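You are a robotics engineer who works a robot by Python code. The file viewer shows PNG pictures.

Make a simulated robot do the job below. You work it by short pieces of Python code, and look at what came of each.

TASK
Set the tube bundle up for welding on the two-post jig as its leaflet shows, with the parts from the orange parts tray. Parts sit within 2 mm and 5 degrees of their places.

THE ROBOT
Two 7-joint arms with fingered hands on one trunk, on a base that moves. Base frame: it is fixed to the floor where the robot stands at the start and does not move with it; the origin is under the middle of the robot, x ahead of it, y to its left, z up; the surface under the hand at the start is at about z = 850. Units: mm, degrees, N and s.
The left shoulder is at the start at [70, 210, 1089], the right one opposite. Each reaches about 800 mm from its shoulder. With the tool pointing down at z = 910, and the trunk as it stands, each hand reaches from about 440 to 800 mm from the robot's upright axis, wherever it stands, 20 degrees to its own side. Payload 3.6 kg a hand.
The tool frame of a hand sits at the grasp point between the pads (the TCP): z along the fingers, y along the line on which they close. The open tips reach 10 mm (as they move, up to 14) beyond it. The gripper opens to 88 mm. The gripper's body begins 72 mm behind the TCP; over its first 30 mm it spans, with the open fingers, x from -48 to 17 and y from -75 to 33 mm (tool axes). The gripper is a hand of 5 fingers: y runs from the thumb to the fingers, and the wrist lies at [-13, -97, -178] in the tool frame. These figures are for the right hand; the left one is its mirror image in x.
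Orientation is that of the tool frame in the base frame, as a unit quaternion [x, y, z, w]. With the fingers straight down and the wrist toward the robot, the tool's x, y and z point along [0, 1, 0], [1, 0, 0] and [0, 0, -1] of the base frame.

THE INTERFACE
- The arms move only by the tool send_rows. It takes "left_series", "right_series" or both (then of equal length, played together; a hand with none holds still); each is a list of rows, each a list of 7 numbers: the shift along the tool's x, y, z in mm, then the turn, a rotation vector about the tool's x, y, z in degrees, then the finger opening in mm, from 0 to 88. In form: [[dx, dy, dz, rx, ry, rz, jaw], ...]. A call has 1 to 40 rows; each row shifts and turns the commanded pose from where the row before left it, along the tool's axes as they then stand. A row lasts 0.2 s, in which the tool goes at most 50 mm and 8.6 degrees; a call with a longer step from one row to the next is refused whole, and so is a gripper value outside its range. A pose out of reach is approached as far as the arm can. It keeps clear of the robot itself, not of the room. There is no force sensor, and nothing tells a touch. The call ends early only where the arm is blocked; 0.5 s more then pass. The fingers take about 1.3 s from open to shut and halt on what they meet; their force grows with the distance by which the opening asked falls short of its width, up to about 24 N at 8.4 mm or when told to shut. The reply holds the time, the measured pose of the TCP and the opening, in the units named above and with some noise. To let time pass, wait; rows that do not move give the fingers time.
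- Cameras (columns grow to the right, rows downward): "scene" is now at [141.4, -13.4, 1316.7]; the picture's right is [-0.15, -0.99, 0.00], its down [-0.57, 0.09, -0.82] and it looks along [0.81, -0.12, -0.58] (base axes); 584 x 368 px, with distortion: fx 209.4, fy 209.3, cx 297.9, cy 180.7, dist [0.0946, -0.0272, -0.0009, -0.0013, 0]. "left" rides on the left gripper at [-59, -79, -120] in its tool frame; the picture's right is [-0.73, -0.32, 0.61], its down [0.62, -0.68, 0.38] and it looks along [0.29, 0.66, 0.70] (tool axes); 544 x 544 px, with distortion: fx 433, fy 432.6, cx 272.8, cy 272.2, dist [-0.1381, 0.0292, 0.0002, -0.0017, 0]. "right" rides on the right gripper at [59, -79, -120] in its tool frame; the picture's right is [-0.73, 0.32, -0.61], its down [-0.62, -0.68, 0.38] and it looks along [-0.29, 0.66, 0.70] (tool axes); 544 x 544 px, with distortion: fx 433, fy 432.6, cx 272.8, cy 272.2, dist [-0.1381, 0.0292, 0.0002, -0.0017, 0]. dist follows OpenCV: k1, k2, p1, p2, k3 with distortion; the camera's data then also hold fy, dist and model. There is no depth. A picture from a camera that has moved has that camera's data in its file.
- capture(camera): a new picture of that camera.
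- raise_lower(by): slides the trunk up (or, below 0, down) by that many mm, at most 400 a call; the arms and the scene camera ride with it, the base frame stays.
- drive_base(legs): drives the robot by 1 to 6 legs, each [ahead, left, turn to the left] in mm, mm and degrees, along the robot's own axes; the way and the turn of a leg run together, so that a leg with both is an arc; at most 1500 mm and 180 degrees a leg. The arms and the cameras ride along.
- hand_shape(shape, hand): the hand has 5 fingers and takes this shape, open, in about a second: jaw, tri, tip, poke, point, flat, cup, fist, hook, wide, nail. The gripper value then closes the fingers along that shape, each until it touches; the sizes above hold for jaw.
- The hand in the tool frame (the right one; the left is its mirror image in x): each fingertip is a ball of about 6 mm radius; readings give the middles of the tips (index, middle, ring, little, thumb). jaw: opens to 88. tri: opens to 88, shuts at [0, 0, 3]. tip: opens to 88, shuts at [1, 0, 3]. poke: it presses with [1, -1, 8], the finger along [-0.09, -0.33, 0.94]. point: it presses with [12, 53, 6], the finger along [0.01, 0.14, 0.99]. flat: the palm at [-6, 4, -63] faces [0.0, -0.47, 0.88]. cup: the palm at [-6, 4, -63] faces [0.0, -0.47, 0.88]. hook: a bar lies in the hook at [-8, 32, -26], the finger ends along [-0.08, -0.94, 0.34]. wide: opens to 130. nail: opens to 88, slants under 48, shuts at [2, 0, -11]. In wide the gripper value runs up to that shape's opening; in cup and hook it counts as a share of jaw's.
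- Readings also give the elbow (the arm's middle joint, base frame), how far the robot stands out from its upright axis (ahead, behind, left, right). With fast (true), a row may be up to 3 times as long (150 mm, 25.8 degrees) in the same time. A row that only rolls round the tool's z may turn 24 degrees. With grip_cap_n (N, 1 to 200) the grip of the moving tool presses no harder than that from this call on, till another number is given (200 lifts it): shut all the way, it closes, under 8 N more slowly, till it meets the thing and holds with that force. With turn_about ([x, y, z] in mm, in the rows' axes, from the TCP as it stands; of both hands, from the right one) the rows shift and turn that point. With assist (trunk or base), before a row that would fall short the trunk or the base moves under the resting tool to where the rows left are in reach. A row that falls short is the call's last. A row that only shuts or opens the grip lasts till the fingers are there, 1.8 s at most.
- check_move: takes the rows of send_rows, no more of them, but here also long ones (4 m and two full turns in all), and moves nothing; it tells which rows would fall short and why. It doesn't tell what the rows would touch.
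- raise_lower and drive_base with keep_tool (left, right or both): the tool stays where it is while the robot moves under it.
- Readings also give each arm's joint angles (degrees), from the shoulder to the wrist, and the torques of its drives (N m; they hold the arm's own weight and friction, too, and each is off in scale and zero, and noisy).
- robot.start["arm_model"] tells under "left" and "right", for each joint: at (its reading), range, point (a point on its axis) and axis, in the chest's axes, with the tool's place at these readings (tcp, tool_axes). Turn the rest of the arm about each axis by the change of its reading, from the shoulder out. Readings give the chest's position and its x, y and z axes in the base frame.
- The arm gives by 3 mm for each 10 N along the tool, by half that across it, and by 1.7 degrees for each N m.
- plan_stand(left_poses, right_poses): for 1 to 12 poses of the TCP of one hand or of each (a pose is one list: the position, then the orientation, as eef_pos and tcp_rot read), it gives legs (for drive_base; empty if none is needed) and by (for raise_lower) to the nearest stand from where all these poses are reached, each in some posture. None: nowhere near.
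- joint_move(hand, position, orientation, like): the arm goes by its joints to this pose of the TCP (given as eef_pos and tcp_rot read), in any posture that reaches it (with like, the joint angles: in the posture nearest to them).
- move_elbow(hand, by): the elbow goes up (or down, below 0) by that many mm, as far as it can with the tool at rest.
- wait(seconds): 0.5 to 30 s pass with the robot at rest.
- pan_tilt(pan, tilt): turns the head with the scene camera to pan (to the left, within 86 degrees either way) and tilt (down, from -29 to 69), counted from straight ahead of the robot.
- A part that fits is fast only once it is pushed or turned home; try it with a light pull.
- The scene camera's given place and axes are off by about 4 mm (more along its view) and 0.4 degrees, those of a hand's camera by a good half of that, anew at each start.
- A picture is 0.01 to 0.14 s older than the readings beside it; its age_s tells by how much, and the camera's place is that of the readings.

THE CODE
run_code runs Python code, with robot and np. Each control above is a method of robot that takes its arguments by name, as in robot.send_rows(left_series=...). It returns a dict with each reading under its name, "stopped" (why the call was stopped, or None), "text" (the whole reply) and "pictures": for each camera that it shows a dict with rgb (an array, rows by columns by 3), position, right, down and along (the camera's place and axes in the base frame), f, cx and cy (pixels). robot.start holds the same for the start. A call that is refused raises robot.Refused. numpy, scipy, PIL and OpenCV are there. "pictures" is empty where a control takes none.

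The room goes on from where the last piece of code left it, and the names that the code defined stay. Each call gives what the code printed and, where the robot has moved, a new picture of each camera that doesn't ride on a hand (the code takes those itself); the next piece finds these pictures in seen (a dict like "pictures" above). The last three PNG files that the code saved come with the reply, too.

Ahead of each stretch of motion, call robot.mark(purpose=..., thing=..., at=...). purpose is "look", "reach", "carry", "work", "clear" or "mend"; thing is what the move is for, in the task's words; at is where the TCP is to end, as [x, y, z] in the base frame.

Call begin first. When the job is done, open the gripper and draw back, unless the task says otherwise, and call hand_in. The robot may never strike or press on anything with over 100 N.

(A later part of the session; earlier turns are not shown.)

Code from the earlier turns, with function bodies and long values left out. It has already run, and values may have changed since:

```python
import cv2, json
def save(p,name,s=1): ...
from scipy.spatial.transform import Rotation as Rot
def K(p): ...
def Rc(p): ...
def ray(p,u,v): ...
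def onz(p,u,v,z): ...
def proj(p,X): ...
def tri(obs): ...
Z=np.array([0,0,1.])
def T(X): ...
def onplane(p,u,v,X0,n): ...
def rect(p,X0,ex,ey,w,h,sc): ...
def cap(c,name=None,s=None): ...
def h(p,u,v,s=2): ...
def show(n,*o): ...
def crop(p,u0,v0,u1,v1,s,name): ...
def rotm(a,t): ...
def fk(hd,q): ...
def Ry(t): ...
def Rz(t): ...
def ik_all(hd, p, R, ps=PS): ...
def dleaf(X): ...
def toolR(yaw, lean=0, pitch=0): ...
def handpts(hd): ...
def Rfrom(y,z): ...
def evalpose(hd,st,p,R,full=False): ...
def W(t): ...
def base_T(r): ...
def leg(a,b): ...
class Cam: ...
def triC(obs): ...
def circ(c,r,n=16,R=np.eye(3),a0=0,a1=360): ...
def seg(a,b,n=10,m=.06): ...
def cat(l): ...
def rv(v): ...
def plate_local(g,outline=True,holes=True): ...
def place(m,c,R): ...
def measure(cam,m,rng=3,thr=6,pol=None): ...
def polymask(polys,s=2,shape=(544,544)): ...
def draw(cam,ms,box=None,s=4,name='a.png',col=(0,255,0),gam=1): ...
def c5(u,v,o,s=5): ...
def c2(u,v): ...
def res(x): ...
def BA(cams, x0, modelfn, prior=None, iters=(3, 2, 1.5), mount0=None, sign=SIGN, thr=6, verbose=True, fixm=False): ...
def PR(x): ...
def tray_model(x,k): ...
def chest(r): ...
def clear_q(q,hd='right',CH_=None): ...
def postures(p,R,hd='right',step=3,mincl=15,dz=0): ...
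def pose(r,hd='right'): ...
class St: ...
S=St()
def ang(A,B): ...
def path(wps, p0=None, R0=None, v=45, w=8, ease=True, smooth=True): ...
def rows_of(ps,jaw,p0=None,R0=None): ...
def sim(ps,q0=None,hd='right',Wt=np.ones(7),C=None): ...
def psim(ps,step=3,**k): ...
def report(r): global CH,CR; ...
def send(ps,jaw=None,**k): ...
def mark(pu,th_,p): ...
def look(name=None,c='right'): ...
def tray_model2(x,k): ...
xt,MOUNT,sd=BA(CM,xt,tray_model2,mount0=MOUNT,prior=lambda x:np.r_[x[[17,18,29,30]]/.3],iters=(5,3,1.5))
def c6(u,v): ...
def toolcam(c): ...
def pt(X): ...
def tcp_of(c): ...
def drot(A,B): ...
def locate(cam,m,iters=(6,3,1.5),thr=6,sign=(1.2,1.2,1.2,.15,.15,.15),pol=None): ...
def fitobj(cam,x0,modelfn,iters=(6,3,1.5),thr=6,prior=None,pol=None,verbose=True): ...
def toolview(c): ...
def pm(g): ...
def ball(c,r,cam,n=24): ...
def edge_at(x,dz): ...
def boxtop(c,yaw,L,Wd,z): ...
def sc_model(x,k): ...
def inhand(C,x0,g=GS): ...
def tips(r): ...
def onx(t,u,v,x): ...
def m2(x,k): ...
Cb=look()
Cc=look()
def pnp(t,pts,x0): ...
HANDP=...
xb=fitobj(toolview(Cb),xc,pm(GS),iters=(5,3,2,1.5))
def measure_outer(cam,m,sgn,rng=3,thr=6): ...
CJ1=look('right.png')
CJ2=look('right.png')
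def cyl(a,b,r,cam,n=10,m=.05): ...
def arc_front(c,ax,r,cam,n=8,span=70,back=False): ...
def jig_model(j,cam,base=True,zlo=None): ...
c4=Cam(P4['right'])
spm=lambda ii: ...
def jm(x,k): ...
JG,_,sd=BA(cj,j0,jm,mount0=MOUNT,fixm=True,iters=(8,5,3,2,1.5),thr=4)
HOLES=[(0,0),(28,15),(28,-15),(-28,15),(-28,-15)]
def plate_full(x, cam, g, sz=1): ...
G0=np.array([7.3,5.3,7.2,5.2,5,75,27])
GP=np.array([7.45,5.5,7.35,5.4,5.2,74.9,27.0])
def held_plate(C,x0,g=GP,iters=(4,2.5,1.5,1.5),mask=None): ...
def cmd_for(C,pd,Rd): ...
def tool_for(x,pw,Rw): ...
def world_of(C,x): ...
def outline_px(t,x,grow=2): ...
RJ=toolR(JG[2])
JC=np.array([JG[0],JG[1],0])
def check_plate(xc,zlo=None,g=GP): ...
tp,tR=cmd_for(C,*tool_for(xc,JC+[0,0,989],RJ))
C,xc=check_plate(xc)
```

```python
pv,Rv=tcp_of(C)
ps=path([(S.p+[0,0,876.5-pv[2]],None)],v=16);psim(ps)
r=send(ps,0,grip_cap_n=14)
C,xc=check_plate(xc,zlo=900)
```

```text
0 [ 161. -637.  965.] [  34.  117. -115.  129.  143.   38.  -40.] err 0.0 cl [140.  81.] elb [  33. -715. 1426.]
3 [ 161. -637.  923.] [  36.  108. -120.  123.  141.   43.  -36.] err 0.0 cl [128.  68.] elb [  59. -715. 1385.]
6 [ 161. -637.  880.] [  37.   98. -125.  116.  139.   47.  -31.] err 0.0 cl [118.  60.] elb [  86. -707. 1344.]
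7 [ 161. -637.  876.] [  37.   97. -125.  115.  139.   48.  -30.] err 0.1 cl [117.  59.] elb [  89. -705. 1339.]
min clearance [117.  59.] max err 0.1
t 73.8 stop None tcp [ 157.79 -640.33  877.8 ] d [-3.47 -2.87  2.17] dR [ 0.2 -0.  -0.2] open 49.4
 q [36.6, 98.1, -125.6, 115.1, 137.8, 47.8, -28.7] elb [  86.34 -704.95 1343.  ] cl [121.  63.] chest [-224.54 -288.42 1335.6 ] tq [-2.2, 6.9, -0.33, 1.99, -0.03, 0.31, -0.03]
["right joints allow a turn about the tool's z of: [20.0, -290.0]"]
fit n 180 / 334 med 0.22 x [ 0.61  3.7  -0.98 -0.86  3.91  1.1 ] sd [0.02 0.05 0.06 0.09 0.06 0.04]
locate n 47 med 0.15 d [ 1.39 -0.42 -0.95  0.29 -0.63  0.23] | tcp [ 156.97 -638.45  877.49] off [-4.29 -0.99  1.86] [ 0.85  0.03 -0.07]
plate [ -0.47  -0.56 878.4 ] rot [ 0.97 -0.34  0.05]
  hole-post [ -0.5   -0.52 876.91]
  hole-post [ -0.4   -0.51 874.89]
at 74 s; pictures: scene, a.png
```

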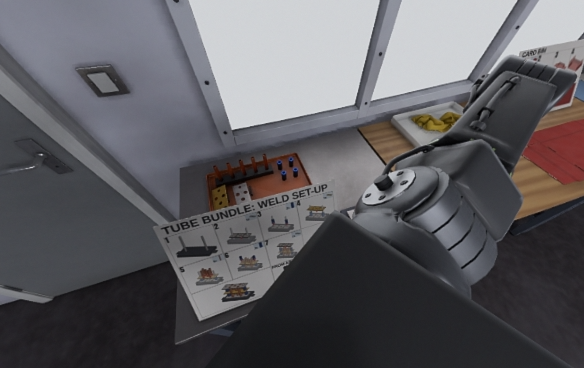

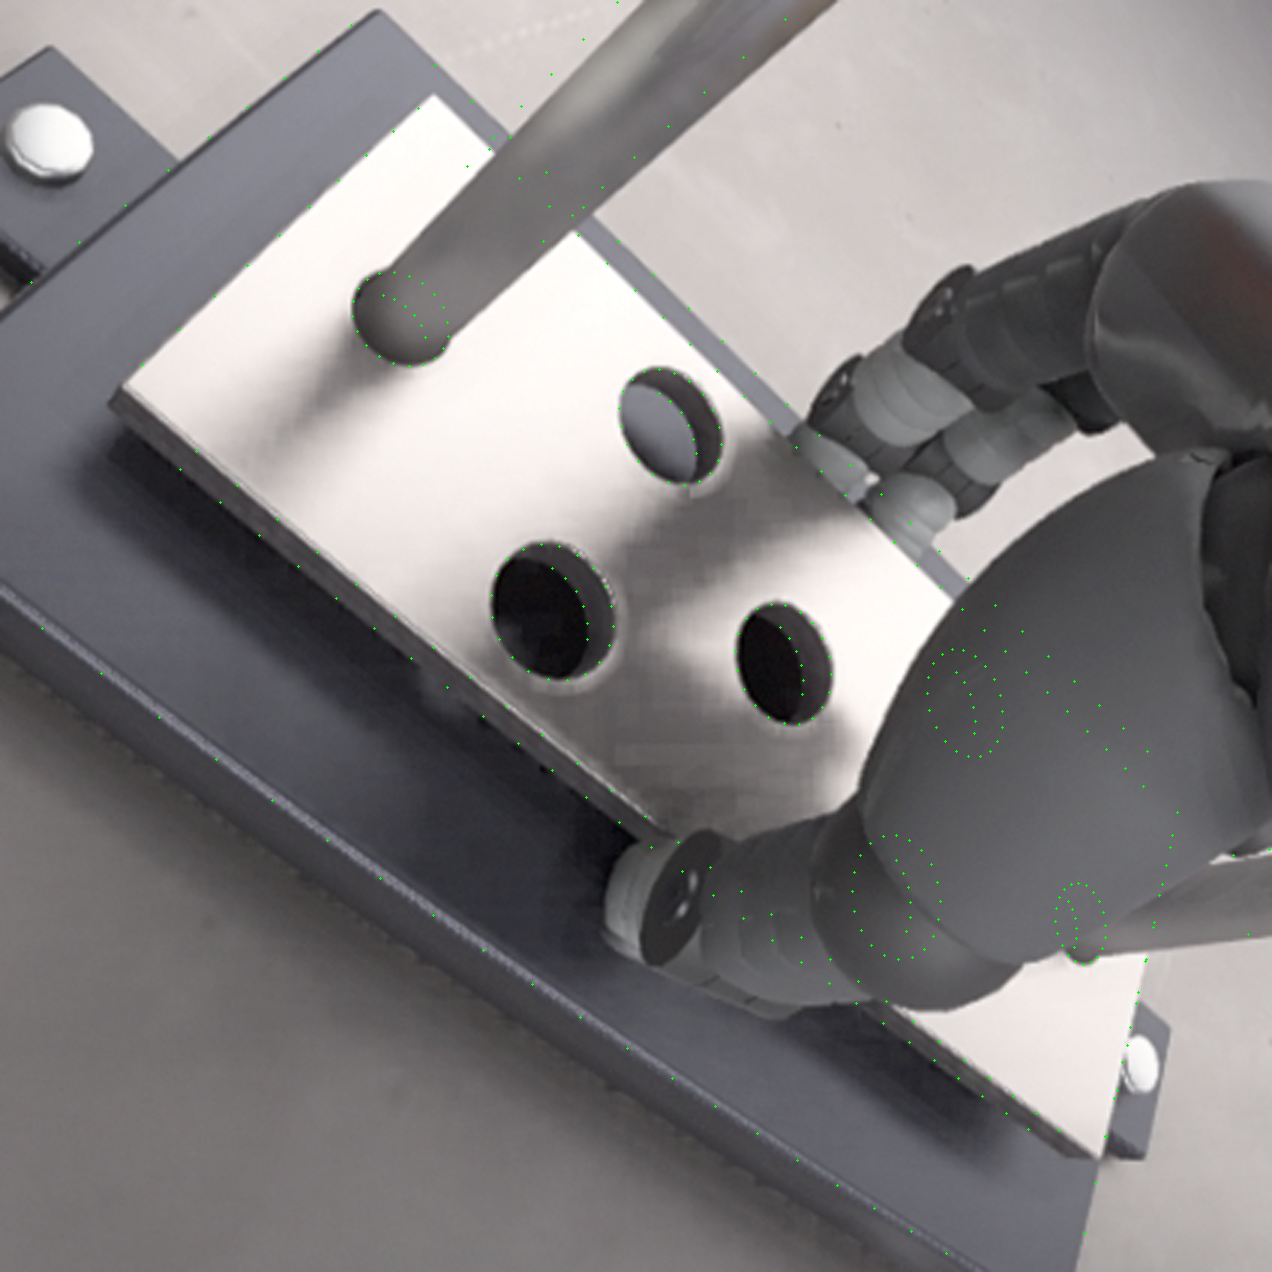

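```python
r=send([(S.p+[0,0,-2],S.R)],0,grip_cap_n=14)
mark('clear','steel plate (bottom tube sheet)',(165,-637,1000))
r=send([(S.p,S.R)],66)
ps=path([(S.p+[0,0,60],None),((175,-637,1003),toolR(8))],v=40);r=send(ps,[66,66]+list(np.linspace(60,42,len(ps)-2)))
C=look('right.png');C.mask=polymask([[(400,810),(500,760),(580,700),(490,600),(540,500),(640,400),(780,350),(1088,420),(1088,1088),(1020,1020),(850,820),(690,895),(520,935),(400,900)]])
def pw_model(x,cam,g=GP):
    return plate_full(x,cam,g,sz=-1)
def jm2(x,k): return cat([jig_model(JG,C,zlo=x[2]+3),pw_model(x,C)])
C.vis=[0,0,0,1]
xx,_,_=BA(dict(a=C),[JG[0],JG[1],870,0,0,90.5],jm2,mount0=MOUNT,fixm=True,iters=(6,3,2,1.5),thr=4);print(xx)
_=draw(C,[jm2(xx,0)],(0,220,360,544),4,'a.png',gam=.7)
```

```text
t 74.2 stop None tcp [ 157.69 -639.98  877.5 ] d [-3.57 -2.53  3.87] dR [ 0.2 -0.4 -0.2] open 49.3
 q [36.5, 97.9, -125.7, 115.0, 137.7, 48.2, -28.4] elb [  83.42 -704.83 1341.2 ] cl [123.  64.] chest [-225.65 -289.58 1336.5 ] tq [-2.66, 5.54, -0.47, 2.13, -0.11, -0.16, 0.0]
["right joints allow a turn about the tool's z of: [20.0, -290.0]"]
t 75.9 stop None tcp [ 158.4  -639.14  876.5 ] d [-2.86 -1.69  2.87] dR [ 0.1 -0.3 -0.2] open 72.2
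 q [36.5, 97.7, -125.7, 114.8, 137.7, 48.1, -28.3] elb [  88.22 -702.88 1335.8 ] cl [122.  64.] chest [-225.74 -289.37 1336.3 ] tq [-1.52, 6.52, -0.2, 1.6, -0.03, 0.13, 0.08]
["right joints allow a turn about the tool's z of: [20.0, -290.0]"]
t 78.2 stop None tcp [ 171.38 -639.92 1002.1 ] d [-3.62 -2.92 -0.9 ] dR [-0.   0.3 -0.4] open 41.2
 q [34.7, 126.2, -111.0, 129.1, 128.3, 24.6, -29.2] elb [  -0.64 -705.   1460.6 ] cl [166. 108.] chest [-225.92 -289.74 1336.3 ] tq [-3.99, 6.37, 1.43, 0.61, -0.02, 0.46, -0.02]
["right joints allow a turn about the tool's z of: [30.0, -10.0]"]
a 356 med 0.13 [-1.28 -0.89 -1.22  0.17  0.01 -0.09]
mount [ 0.57  0.84  1.81 -0.06  0.22  0.15  1.29  0.62 -2.33  0.15  0.04 -0.02]
[ 160.79 -636.85  870.84    0.14    0.17   90.52]
at 78 s; pictures: scene, right.png, a.png
```

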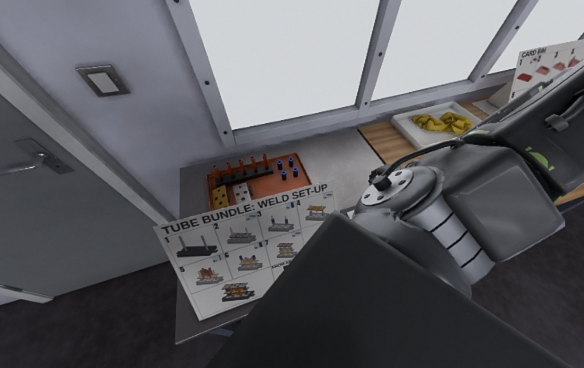

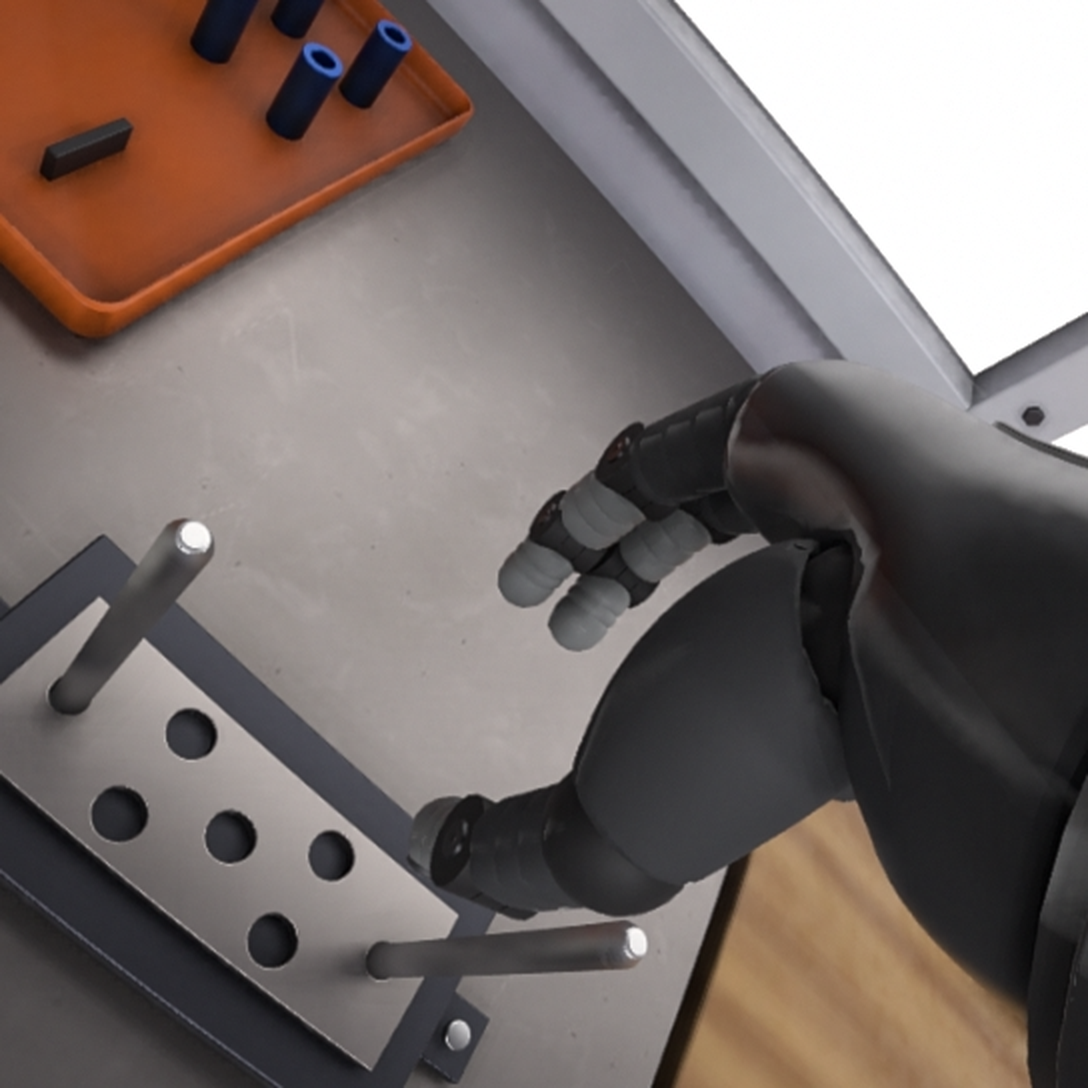

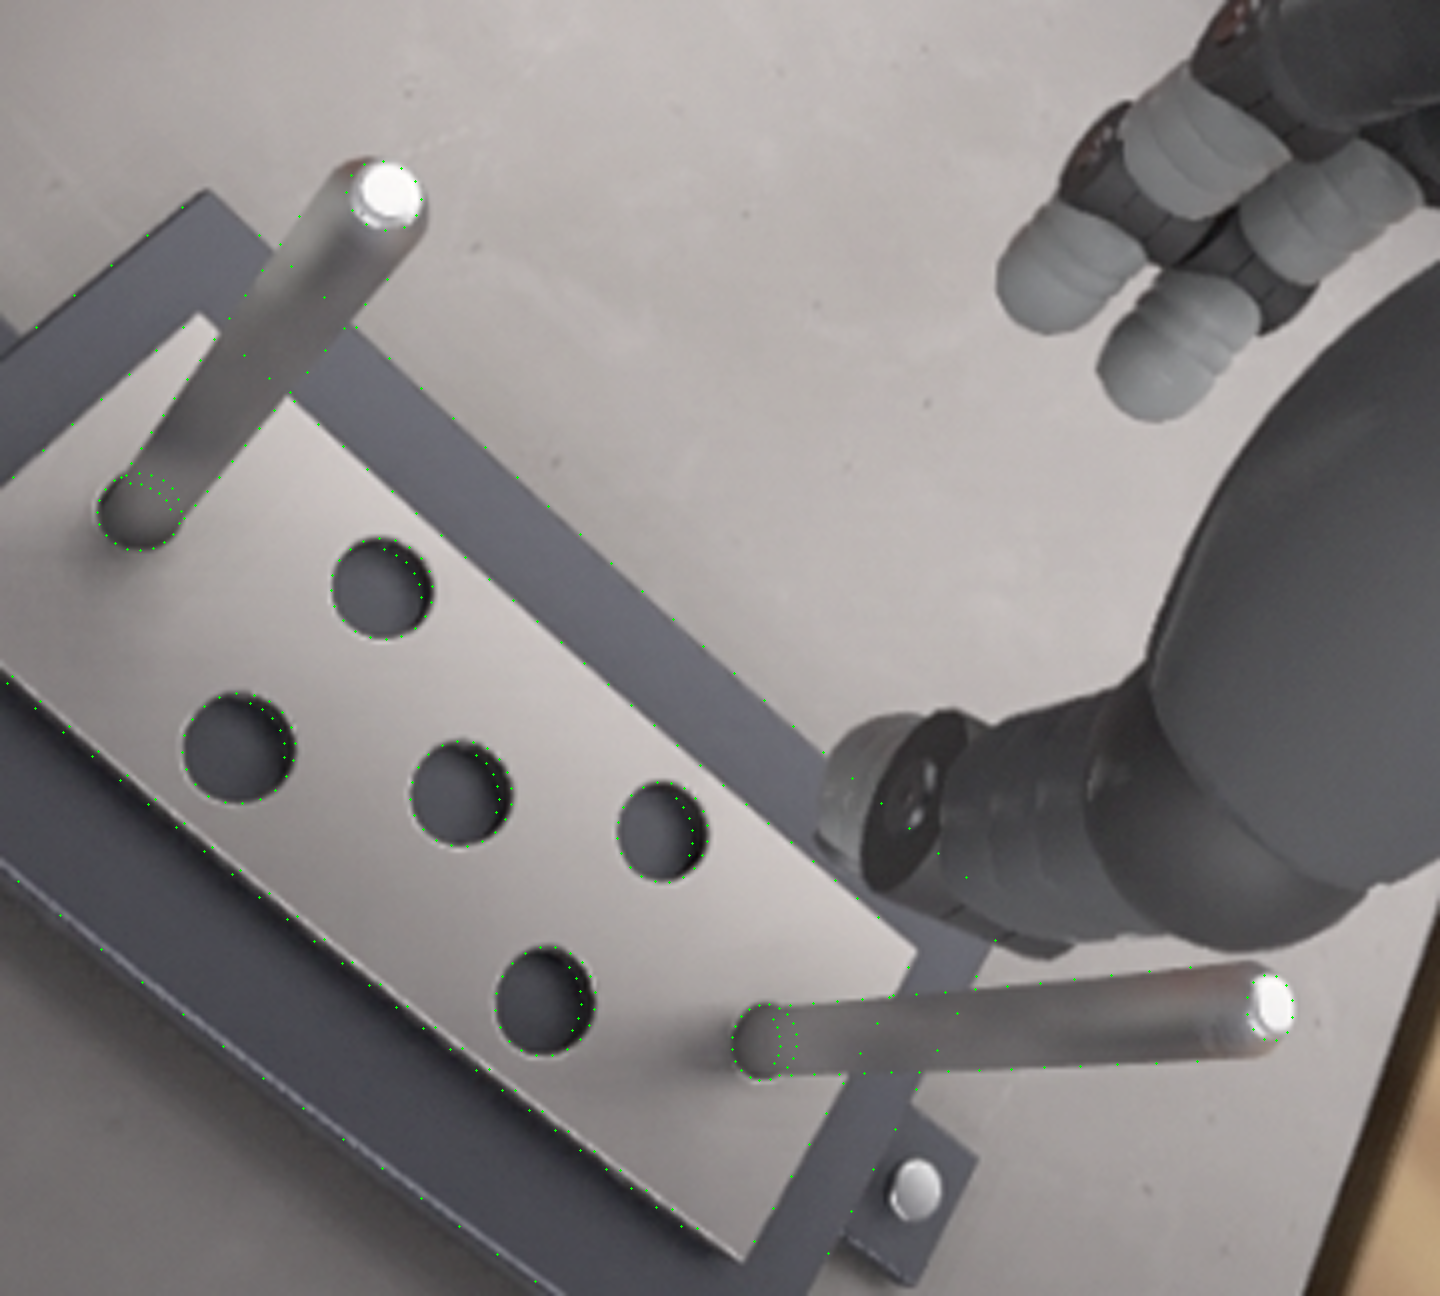

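```python
CJ3=C;XB1=xx.copy()
SP={i+1:np.array([xt[35+2*i],xt[36+2*i],894.6]) for i in range(4)}
PL=JC+RJ@[60,0,0];PRt=JC+RJ@[-60,0,0];print(PL,PRt)
off=np.array([-3,-2.3,.6])
ps=path([((290,-560,1000),toolR(35)),(SP[4]+[0,0,25]-off,toolR(50))]);q=psim(ps)
ps2=path([(SP[4]+[0,0,-5],None)],*ps[-1]);q=psim(ps2,q0=q)
ps3=path([(SP[4]+[-5,-5,50],None),((290,-600,1030),None),(PRt+[0,0,1025],None)],*ps2[-1]);q=psim(ps3,q0=q)
ps4=path([(PRt+[0,0,926],None)],*ps3[-1]);q=psim(ps4,q0=q)
mark('reach','blue spacer',SP[4]+[0,0,-5])
r=send(ps,40)
C=look('right.png')
```

```text
[ 160.59 -577.13    0.  ] [ 161.66 -697.13    0.  ]
0 [ 193. -626. 1003.] [  33.  124. -105.  128.  131.   22.  -32.] err 0.0 cl [149.  91.] elb [  13. -707. 1456.]
3 [ 294. -557. 1000.] [ 28. 112. -82. 114. 130.   1. -40.] err 0.0 cl [104.  40.] elb [  69. -703. 1414.]
6 [ 388. -476.  951.] [-61.  97.  16.  93. 122.  -9. -35.] err 0.1 cl [104.  91.] elb [ 151. -660. 1335.]
8 [ 422. -442.  919.] [-66. 112.  12.  90. 160.  -2. -63.] err 35.0 cl [107. 110.] elb [ 196. -606. 1360.]
min clearance [98. 39.] max err 35.0
0 [ 419. -444.  890.] [-66. 121.   1.  89.  92.  11.  13.] err 52.7 cl [105. 113.] elb [ 221. -557. 1380.]
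min clearance [105. 113.] max err 52.7
0 [ 419. -445.  912.] [-66. 122.  -1.  87.  86.  15.  21.] err 39.4 cl [115. 122.] elb [ 212. -578. 1372.]
3 [ 366. -511. 1004.] [-42. 126. -32.  99.  72.  28.  34.] err 0.0 cl [132.  73.] elb [ 190. -580. 1447.]
6 [ 280. -609. 1030.] [-26. 127. -62. 106.  70.  43.  25.] err 0.0 cl [178. 119.] elb [ 153. -607. 1478.]
9 [ 173. -690. 1026.] [-22. 122. -86. 106.  69.  59.  11.] err 0.0 cl [248. 160.] elb [ 134. -638. 1463.]
10 [ 162. -697. 1025.] [-22. 121. -88. 106.  69.  61.  10.] err 0.0 cl [255. 163.] elb [ 133. -641. 1460.]
min clearance [115.  73.] max err 39.4
0 [ 162. -697. 1007.] [-22. 118. -87. 104.  70.  59.   9.] err 0.0 cl [248. 166.] elb [ 132. -649. 1446.]
3 [ 162. -697.  926.] [-21. 104. -82.  94.  70.  53.   7.] err 0.0 cl [227. 184.] elb [ 122. -679. 1379.]
min clearance [227. 166.] max err 0.0
t 80.6 stop None tcp [ 418.8  -445.11  918.8 ] d [-3.54 -3.59 -0.2 ] dR [0.1 0.2 0. ] open 39.8
 q [3.9, 67.1, -22.4, 80.7, 87.9, -35.7, -30.2] elb [ 121.8  -647.83 1209.  ] cl [ 74. 132.] chest [-225.17 -289.33 1336.5 ] tq [7.45, 8.43, 3.41, 2.26, 0.13, 0.34, 0.05]
["right joints allow a turn about the tool's z of: [0.0, -60.0]"]
at 81 s; pictures: scene, right.png
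```

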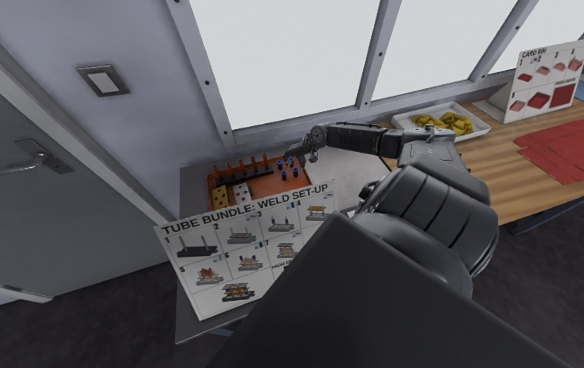

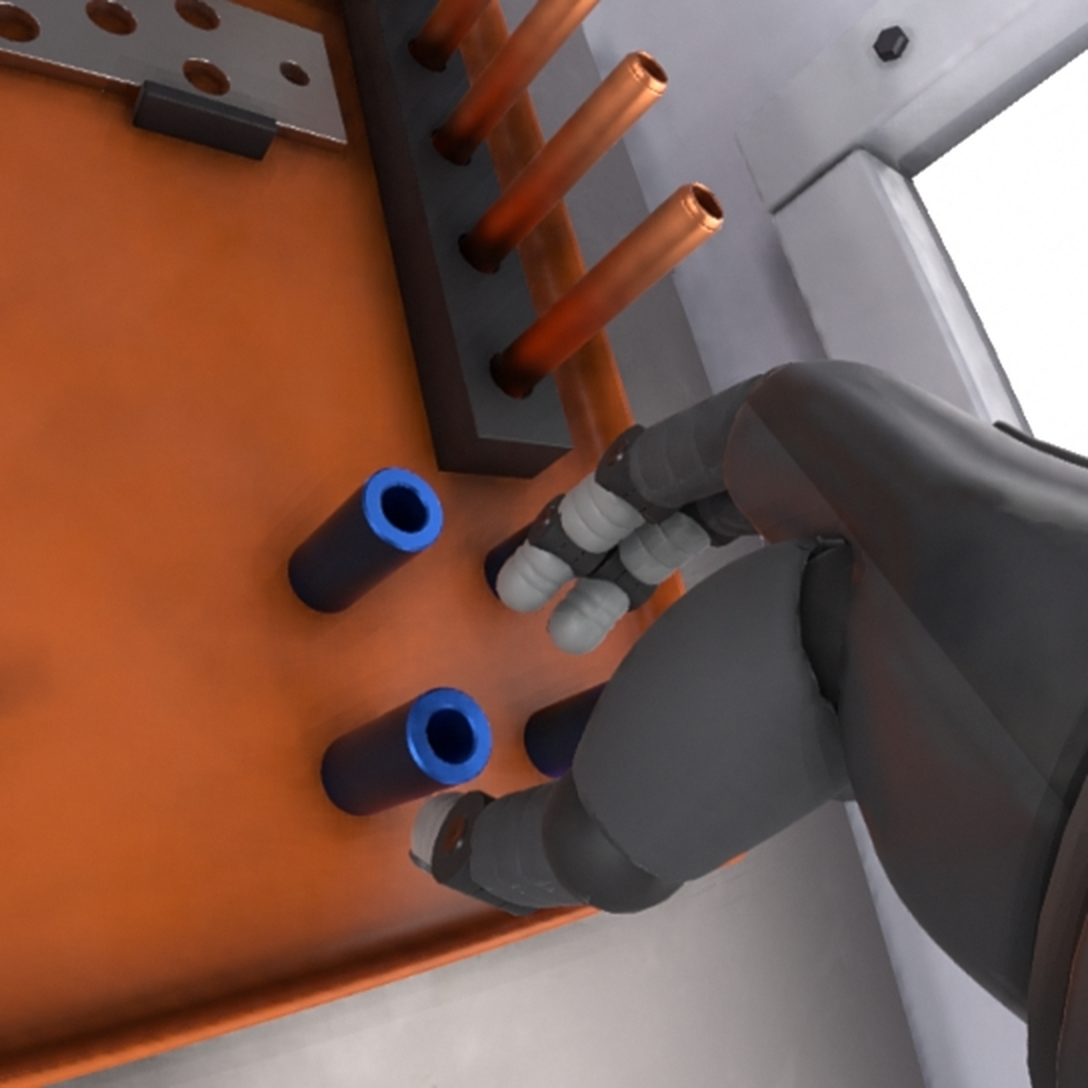

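```python
HANDS=[(400,810),(460,785),(565,775),(580,700),(600,660),(545,650),(490,600),(500,550),(540,500),(640,415),(780,350),(1088,420),(1088,1088),(1020,1020),(850,815),(690,895),(620,922),(520,925),(405,875)]
C.mask=polymask([HANDS])
def spacer_model(top,ax,cam,g,ring=True,bottom=True):
    # ax: unit vector from top to bottom
    ro,ri,H=g[:3];ax=np.array(ax,float);ax/=np.linalg.norm(ax);e=np.cross(ax,[1,0,0.]);e/=np.linalg.norm(e);R=np.array([e,np.cross(ax,e),ax]).T;top=np.array(top,float)
    l=[cyl(top+ax*1.5,top+ax*(H-1.5),ro,cam,12)]
    if ring:l+=[circ(top,ro-.15,20,R),circ(top,ri,14,R)]
    if bottom:l.append(arc_front(top+ax*H,ax,ro-.15,cam,12,75))
    return cat(l)
y=fitobj(C,[*SP[4][:2],*SP[3][:2],894.6,10,5.4,40],lambda y:cat([spacer_model((y[0],y[1],y[4]),-Z,C,y[5:]),spacer_model((y[2],y[3],y[4]),-Z,C,y[5:])]),iters=(6,3,1.5),prior=lambda y:[(y[4]-894.6)/.5]);print(SP[4],SP[3])
GSP=y[5:].copy();pv,Rv=tcp_of(C);print('in tool',Rv.T@(np.array([y[0],y[1],y[4]])-pv))
_=draw(C,[spacer_model((y[0],y[1],y[4]),-Z,C,GSP),spacer_model((y[2],y[3],y[4]),-Z,C,GSP)],(120,210,320,430),5,'a.png',gam=.7)
ps2=path([(SP[4]+[0,0,-5]-off,None)]);q=psim(ps2)
ps3=path([(SP[4]+[-5,-5,50],None),((300,-610,1025),None),(PRt+[0,0,1025],None)],*ps2[-1]);q=psim(ps3,q0=q)
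ps4=path([(PRt+[0,0,926],None)],*ps3[-1]);q=psim(ps4,q0=q)
```

```text
fit n 140 / 140 med 0.23 x [ 419.84 -443.49  418.74 -393.57  894.58    9.83    5.56   41.3 ] sd [0.34 0.09 0.33 0.26 0.5  0.04 0.05 0.2 ]
[ 419.34 -443.82  894.6 ] [ 418.27 -394.03  894.6 ]
in tool [-1.25  0.17 23.92]
0 [ 422. -442.  889.] [  7.  61. -24.  74.  87. -36. -35.] err 0.0 cl [ 60. 143.] elb [ 123. -630. 1183.]
min clearance [ 60. 143.] max err 0.0
0 [ 421. -443.  909.] [  6.  65. -23.  78.  87. -36. -31.] err 0.0 cl [ 68. 138.] elb [ 123. -640. 1198.]
3 [ 377. -506.  995.] [ -4. 100. -39.  96. 142. -16. -58.] err 0.0 cl [132.  81.] elb [ 127. -678. 1369.]
6 [ 308. -602. 1025.] [ 40. 113. -87. 102. 164. -23. -87.] err 0.1 cl [177. 114.] elb [  50. -712. 1409.]
9 [ 209. -674. 1025.] [  58.  128. -110.  105.  164.  -31. -101.] err 0.0 cl [232. 159.] elb [ -42. -729. 1416.]
11 [ 162. -697. 1025.] [  61.  134. -116.  106.  163.  -35. -107.] err 0.0 cl [262. 163.] elb [ -81. -728. 1419.]
min clearance [68. 81.] max err 0.1
0 [ 162. -697. 1007.] [  64.  133. -119.  104.  163.  -34. -109.] err 0.0 cl [257. 166.] elb [ -77. -731. 1406.]
3 [ 162. -697.  926.] [  81.  126. -137.   94.  164.  -31. -115.] err 0.0 cl [246. 184.] elb [ -58. -740. 1341.]
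min clearance [246. 166.] max err 0.0
at 81 s; pictures: a.png
```

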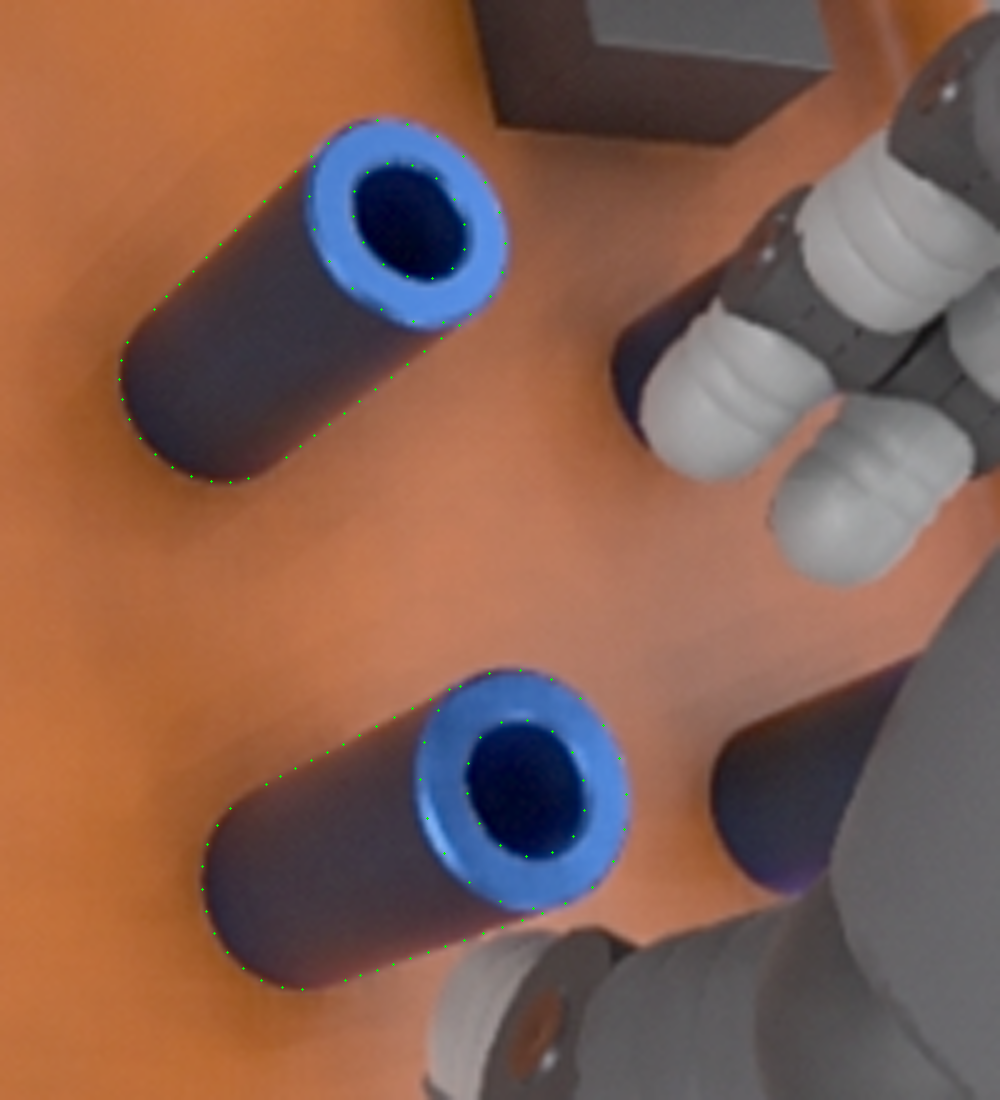

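```python
def go(wps,jaw=None,minc=25,v=45,w=8,show=False,**k):
    ps=path(wps,v=v,w=w);o=sim(ps);mc=np.min([x[2] for x in o],0);me=max(x[1] for x in o)
    if show or mc.min()<minc or me>2: psim(ps)
    assert mc.min()>=minc,'clearance'
    js=jaw
    if callable(jaw): js=[jaw((i+1)/len(ps)) for i in range(len(ps))]
    if me>2:
        tx=robot.check_move(right_series=rows_of(ps,S.jaw if js is None else js))['text'];print(tx.split('\n')[0]);assert tx.startswith('every row'),tx
    return send(ps,js,**k)
HANDG=[(430,740),(500,700),(470,660),(460,610),(520,540),(600,450),(780,350),(1088,420),(1088,1088),(1020,1020),(850,815),(670,870),(600,870),(500,850),(440,810)]
def held_spacer(C,x0=(0,.9,-6,0,0),mask=None):
    t=toolview(C);t.mask=polymask([HANDG] if mask is None else mask)
    f=lambda y:spacer_model(y[:3],[np.tan(np.radians(y[3])),np.tan(np.radians(y[4])),1],t,GSP)
    y=fitobj(t,x0,f,iters=(6,3,2,1.5),prior=lambda y:(y-np.array(x0))/[1,1,.7,3,3]);return y,t,f(y)
top_t=Rv.T@(np.array([y[0],y[1],y[4]])-pv)
tg=S.p+S.R@(top_t-[0,.9,-6])
r=go([(tg,None)],34,v=14)
r=send([(S.p,S.R)],0,grip_cap_n=7);print(tips(r))
mark('carry','blue spacer',PRt+[0,0,926])
r=go([(S.p+[-5,-8,50],None)],0,v=25);print(tips(r))
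C=look();ys,t,m=held_spacer(C);_=draw(t,[m],(130,220,380,470),5,'a.png',gam=.7)
```

```text
t 82.0 stop None tcp [ 421.79 -447.    889.4 ] d [-1.03 -4.11  0.32] dR [0.1 0.2 0. ] open 33.5
 q [5.4, 62.4, -23.2, 75.2, 88.3, -35.2, -35.6] elb [ 121.01 -632.21 1185.9 ] cl [ 63. 140.] chest [-224.46 -288.49 1336.7 ] tq [7.57, 8.09, 3.35, 2.39, 0.11, 0.31, 0.02]
["right joints allow a turn about the tool's z of: [0.0, -60.0]"]
t 83.5 stop None tcp [ 422.01 -447.05  889.1 ] d [-0.82 -4.17  0.02] dR [0.1 0.2 0. ] open 11.4
 q [5.5, 62.4, -23.2, 75.1, 88.2, -35.2, -35.6] elb [ 121.01 -632.21 1185.9 ] cl [ 64. 141.] chest [-224.26 -288.4  1336.7 ] tq [6.93, 8.33, 3.34, 2.7, 0.18, 0.42, 0.04]
["right joints allow a turn about the tool's z of: [0.0, -60.0]"]
[[8.1, 9.8, 4.4], [-6.5, 10.3, 2.1], [-0.1, -15.7, 2.9]]
t 84.8 stop None tcp [ 415.55 -453.11  938.1 ] d [-2.27 -2.23 -0.98] dR [-0.1  0.2  0. ] open 11.2
 q [-0.4, 71.5, -19.8, 84.6, 90.2, -34.7, -28.6] elb [ 120.67 -660.9  1230.6 ] cl [ 88. 119.] chest [-224.32 -288.48 1336.7 ] tq [6.47, 9.37, 3.96, 2.18, 0.21, 0.29, -0.03]
["right joints allow a turn about the tool's z of: [0.0, -60.0]"]
[[8.1, 9.8, 4.4], [-7.0, 8.6, 2.8], [0.2, -14.7, 3.9]]
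fit n 24 / 70 med 0.05 x [ 1.28 -0.08 -5.66 -1.49 -1.73] sd [0.23 0.41 0.58 0.18 0.3 ]
at 85 s; pictures: scene, a.png
```

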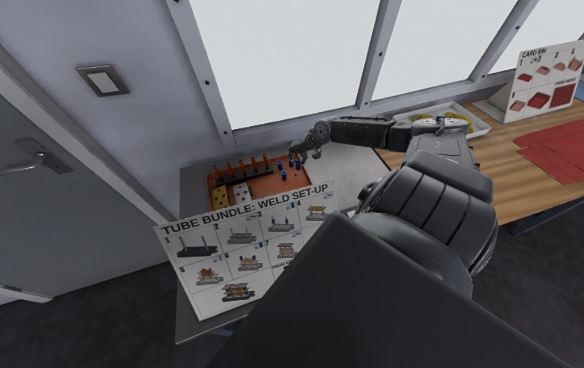

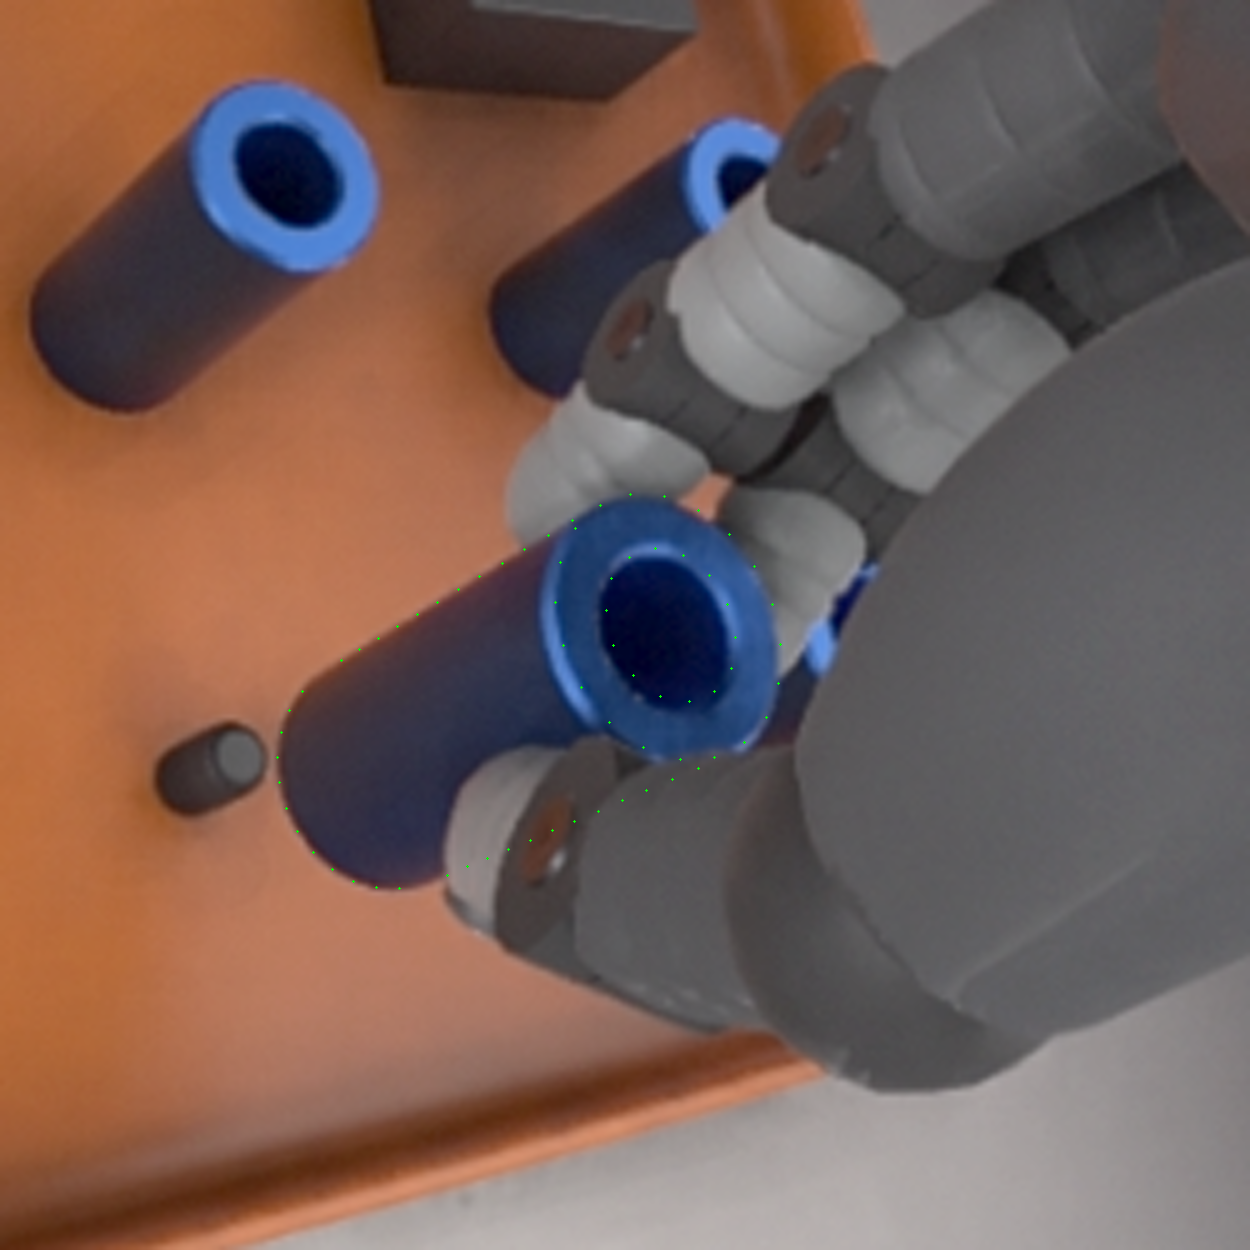

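```python
HANDG=[(432,775),(460,732),(505,730),(530,742),(575,735),(590,690),(640,600),(780,350),(1088,420),(1088,1088),(1020,1020),(850,815),(670,880),(600,880),(500,850),(435,812)]
GSP=np.array([9.95,5.65,41.0])
def held_spacer(C,x0=(0,-.5,-6,0,0),mask=None):
    t=toolview(C);t.mask=polymask([HANDG] if mask is None else mask)
    f=lambda y:spacer_model(y[:3],[np.tan(np.radians(y[3])),np.tan(np.radians(y[4])),1],t,GSP)
    y=fitobj(t,x0,f,iters=(5,3,2,1.5),prior=lambda y:(y-np.array(x0))/[1.5,1.5,.4,3,3]);return y,t,f(y)
ys,t,m=held_spacer(C,(1,-.5,-6,-1,-1));_=draw(t,[m],(130,220,380,470),5,'b.png',gam=.7)
def axis_t(y): a=np.array([np.tan(np.radians(y[3])),np.tan(np.radians(y[4])),1]);return a/np.linalg.norm(a)
def tool_for_axis(y,L,pw,yaw):
    # tool pose that puts the part's lower end (length L) at pw, axis vertical
    a=axis_t(y);v=np.cross(a,[0,0,1.]);Rc_=Rot.from_rotvec(v/max(np.linalg.norm(v),1e-9)*np.arcsin(np.linalg.norm(v))).as_matrix()
    R=toolR(yaw)@Rc_;return np.array(pw)-R@(y[:3]+a*L),R
pd,Rd=tool_for_axis(ys,41,PRt+[0,0,991],50)
r=go([((330,-585,1020),toolR(50)),(pd-off+[25,12,12],Rd),(pd-off,Rd)],0,show=True)
C=look('right.png')
```

```text
fit n 52 / 70 med 0.16 x [ 1.67 -1.27 -6.2  -1.9  -0.3 ] sd [0.14 0.21 0.27 0.15 0.17]
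0 [ 411. -467.  951.] [ -4.  75. -17.  86.  95. -33. -30.] err 0.0 cl [ 99. 114.] elb [ 118. -669. 1247.]
3 [ 349. -564. 1013.] [ 22. 106. -69.  98. 163. -20. -82.] err 0.0 cl [160.  95.] elb [  94. -694. 1396.]
6 [ 251. -647. 1034.] [  53.  122. -102.  104.  163.  -30.  -94.] err 0.0 cl [212. 148.] elb [  -7. -725. 1416.]
9 [ 167. -695. 1025.] [  61.  133. -115.  104.  164.  -37. -106.] err 0.0 cl [261. 163.] elb [ -73. -728. 1417.]
min clearance [99. 90.] max err 0.0
t 87.7 stop None tcp [ 164.21 -696.77 1025.8 ] d [-2.41 -2.    0.65] dR [0.2 0.  0. ] open 11.1
 q [74.4, 137.6, -116.8, 103.7, 145.0, -41.9, -92.0] elb [-113.43 -730.24 1382.9 ] cl [265. 163.] chest [-225.5  -288.79 1340.4 ] tq [-7.21, 1.67, 3.02, 0.43, 0.28, 0.04, 0.09]
["right joints allow a turn about the tool's z of: [80.0, -130.0]"]
at 88 s; pictures: scene, b.png, right.png
```

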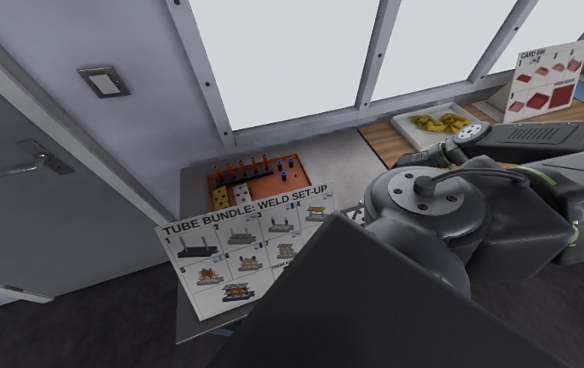

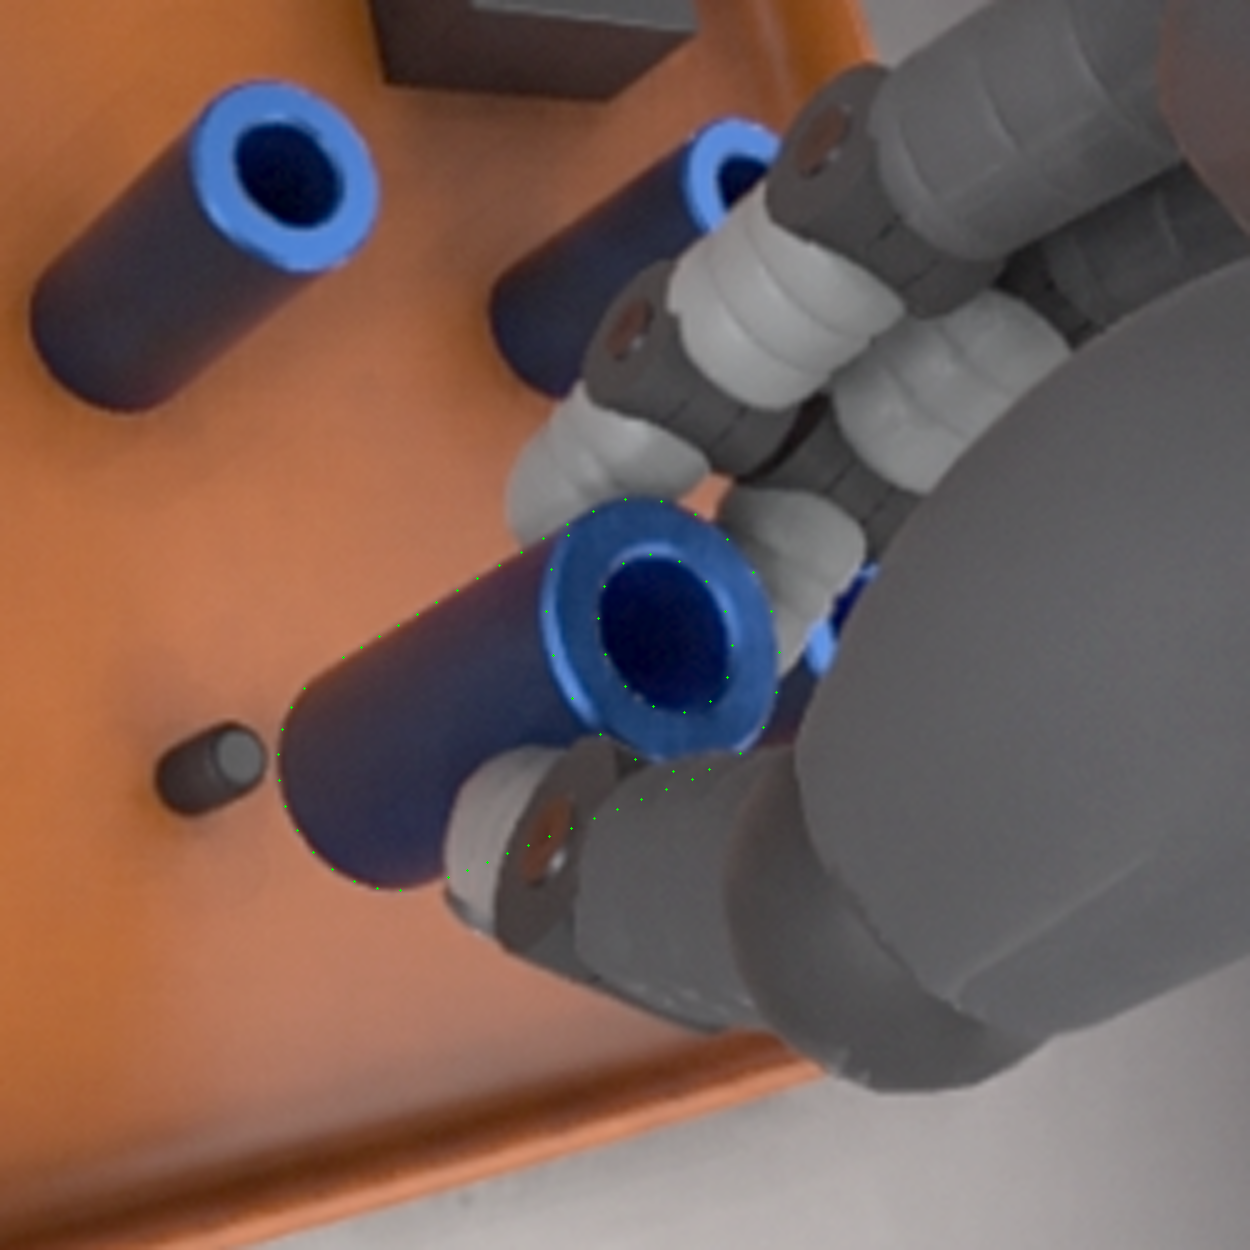

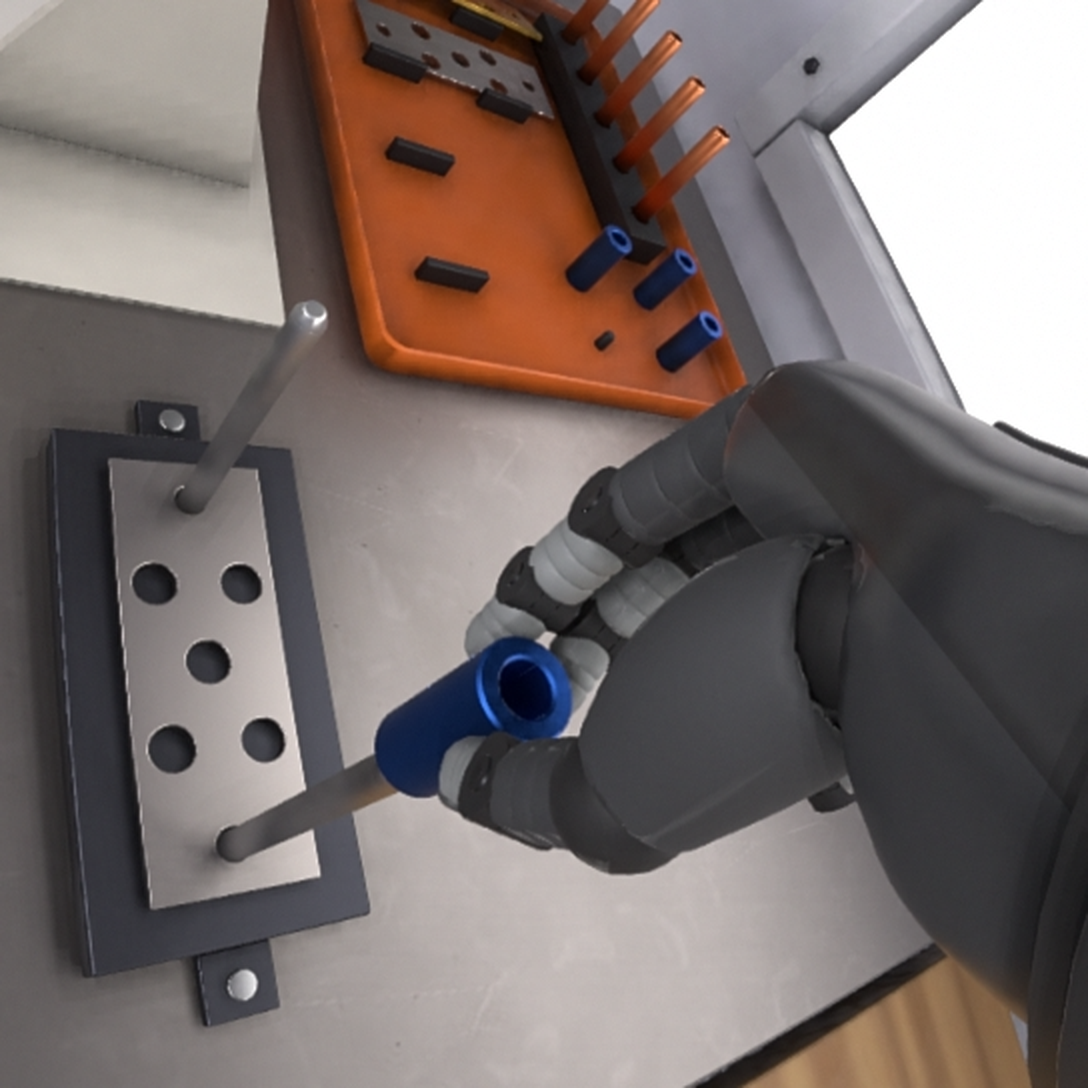

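```python
CJ4=C
def hull_px(t,pts): return (cv2.convexHull((t.proj(np.array(pts))*2).astype('f4'))[:,0]).tolist()
def cyl_mask(t,a,b,r): return hull_px(t,np.vstack([circ(a,r,16)[0],circ(b,r,16)[0]]))
FING=[(455,640),(520,540),(600,455),(780,350),(640,620),(600,700),(560,700)]
ys,t,m=held_spacer(C,ys)
C.mask=polymask([HANDG,FING,cyl_mask(t,ys[:3],ys[:3]+41*axis_t(ys),12)])
cj=dict(J2=CJ2,J3=CJ3,J4=CJ4,R4=c4);CJ4.vis=[0,0,1,1] if 0 else None;del CJ4.vis
def visof(cam,x):
    cl=(cam.pos-np.array(x[:3]))@PR(x);return [cl[0]>87,cl[1]<-39,cl[0]<-87,cl[1]>39]
for c in (CJ3,CJ4):c.vis=visof(c,XB1)
def jm3(x,k):
    c=cj[k]
    if k in('J2','R4'):l=[jig_model(x,c)]
    else:l=[jig_model(x,c,zlo=874),pw_model(np.r_[x[9:12],0,0,x[12]],c)]
    if k=='J2':l.append(spm((1,3)))
    if k=='J4':l.append(spm((0,1,2)))
    if k=='R4':l.append(spm((0,1,2,3)))
    return cat(l)
xj,_,sd=BA(cj,np.r_[JG,XB1[:3],XB1[5]],jm3,mount0=MOUNT,fixm=True,iters=(6,3,2,1.5),thr=4);print(xj,'\n',sd)
JG=xj[:9].copy();XB1=np.r_[xj[9:12],0,0,xj[12]];RJ=toolR(JG[2]);JC=np.array([JG[0],JG[1],0]);PL=JC+RJ@[60,0,0];PRt=JC+RJ@[-60,0,0]
pv,Rv=tcp_of(C);print('bottom',pv+Rv@(ys[:3]+41*axis_t(ys))-PRt,'axis',Rv@axis_t(ys),'off',pv-S.p)
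_=draw(C,[jm3(xj,'J4'),m[0]@Rv.T+pv],(0,130,330,530),3,'a.png',gam=.7)
```

```text
fit n 53 / 70 med 0.18 x [ 1.79 -0.65 -6.19 -3.35 -1.11] sd [0.14 0.23 0.29 0.14 0.2 ]
J2 157 med 0.16 [-1.26 -0.26 -0.33  0.05 -0.08 -0.06]
J3 354 med 0.14 [-0.95 -1.19 -0.84  0.11 -0.04 -0.05]
J4 472 med 0.17 [ 0.34 -0.34  0.85  0.03 -0.03  0.04]
R4 198 med 0.14 [-0.31  0.82 -0.27  0.02  0.04  0.09]
mount [ 0.57  0.84  1.81 -0.06  0.22  0.15  1.29  0.62 -2.33  0.15  0.04 -0.02]
[ 161.47 -637.15    0.46  864.31   89.94   44.74    4.93  982.62    3.32  160.92 -636.84  870.85   90.48] 
 [0.31 0.28 0.05 0.23 0.07 0.03 0.02 0.26 0.03 0.31 0.28 0.25 0.05]
bottom [  0.53   1.39 991.41] axis [ 0.01 -0.02 -1.  ] off [-2.9  -0.54  1.  ]
at 88 s; pictures: a.png
```

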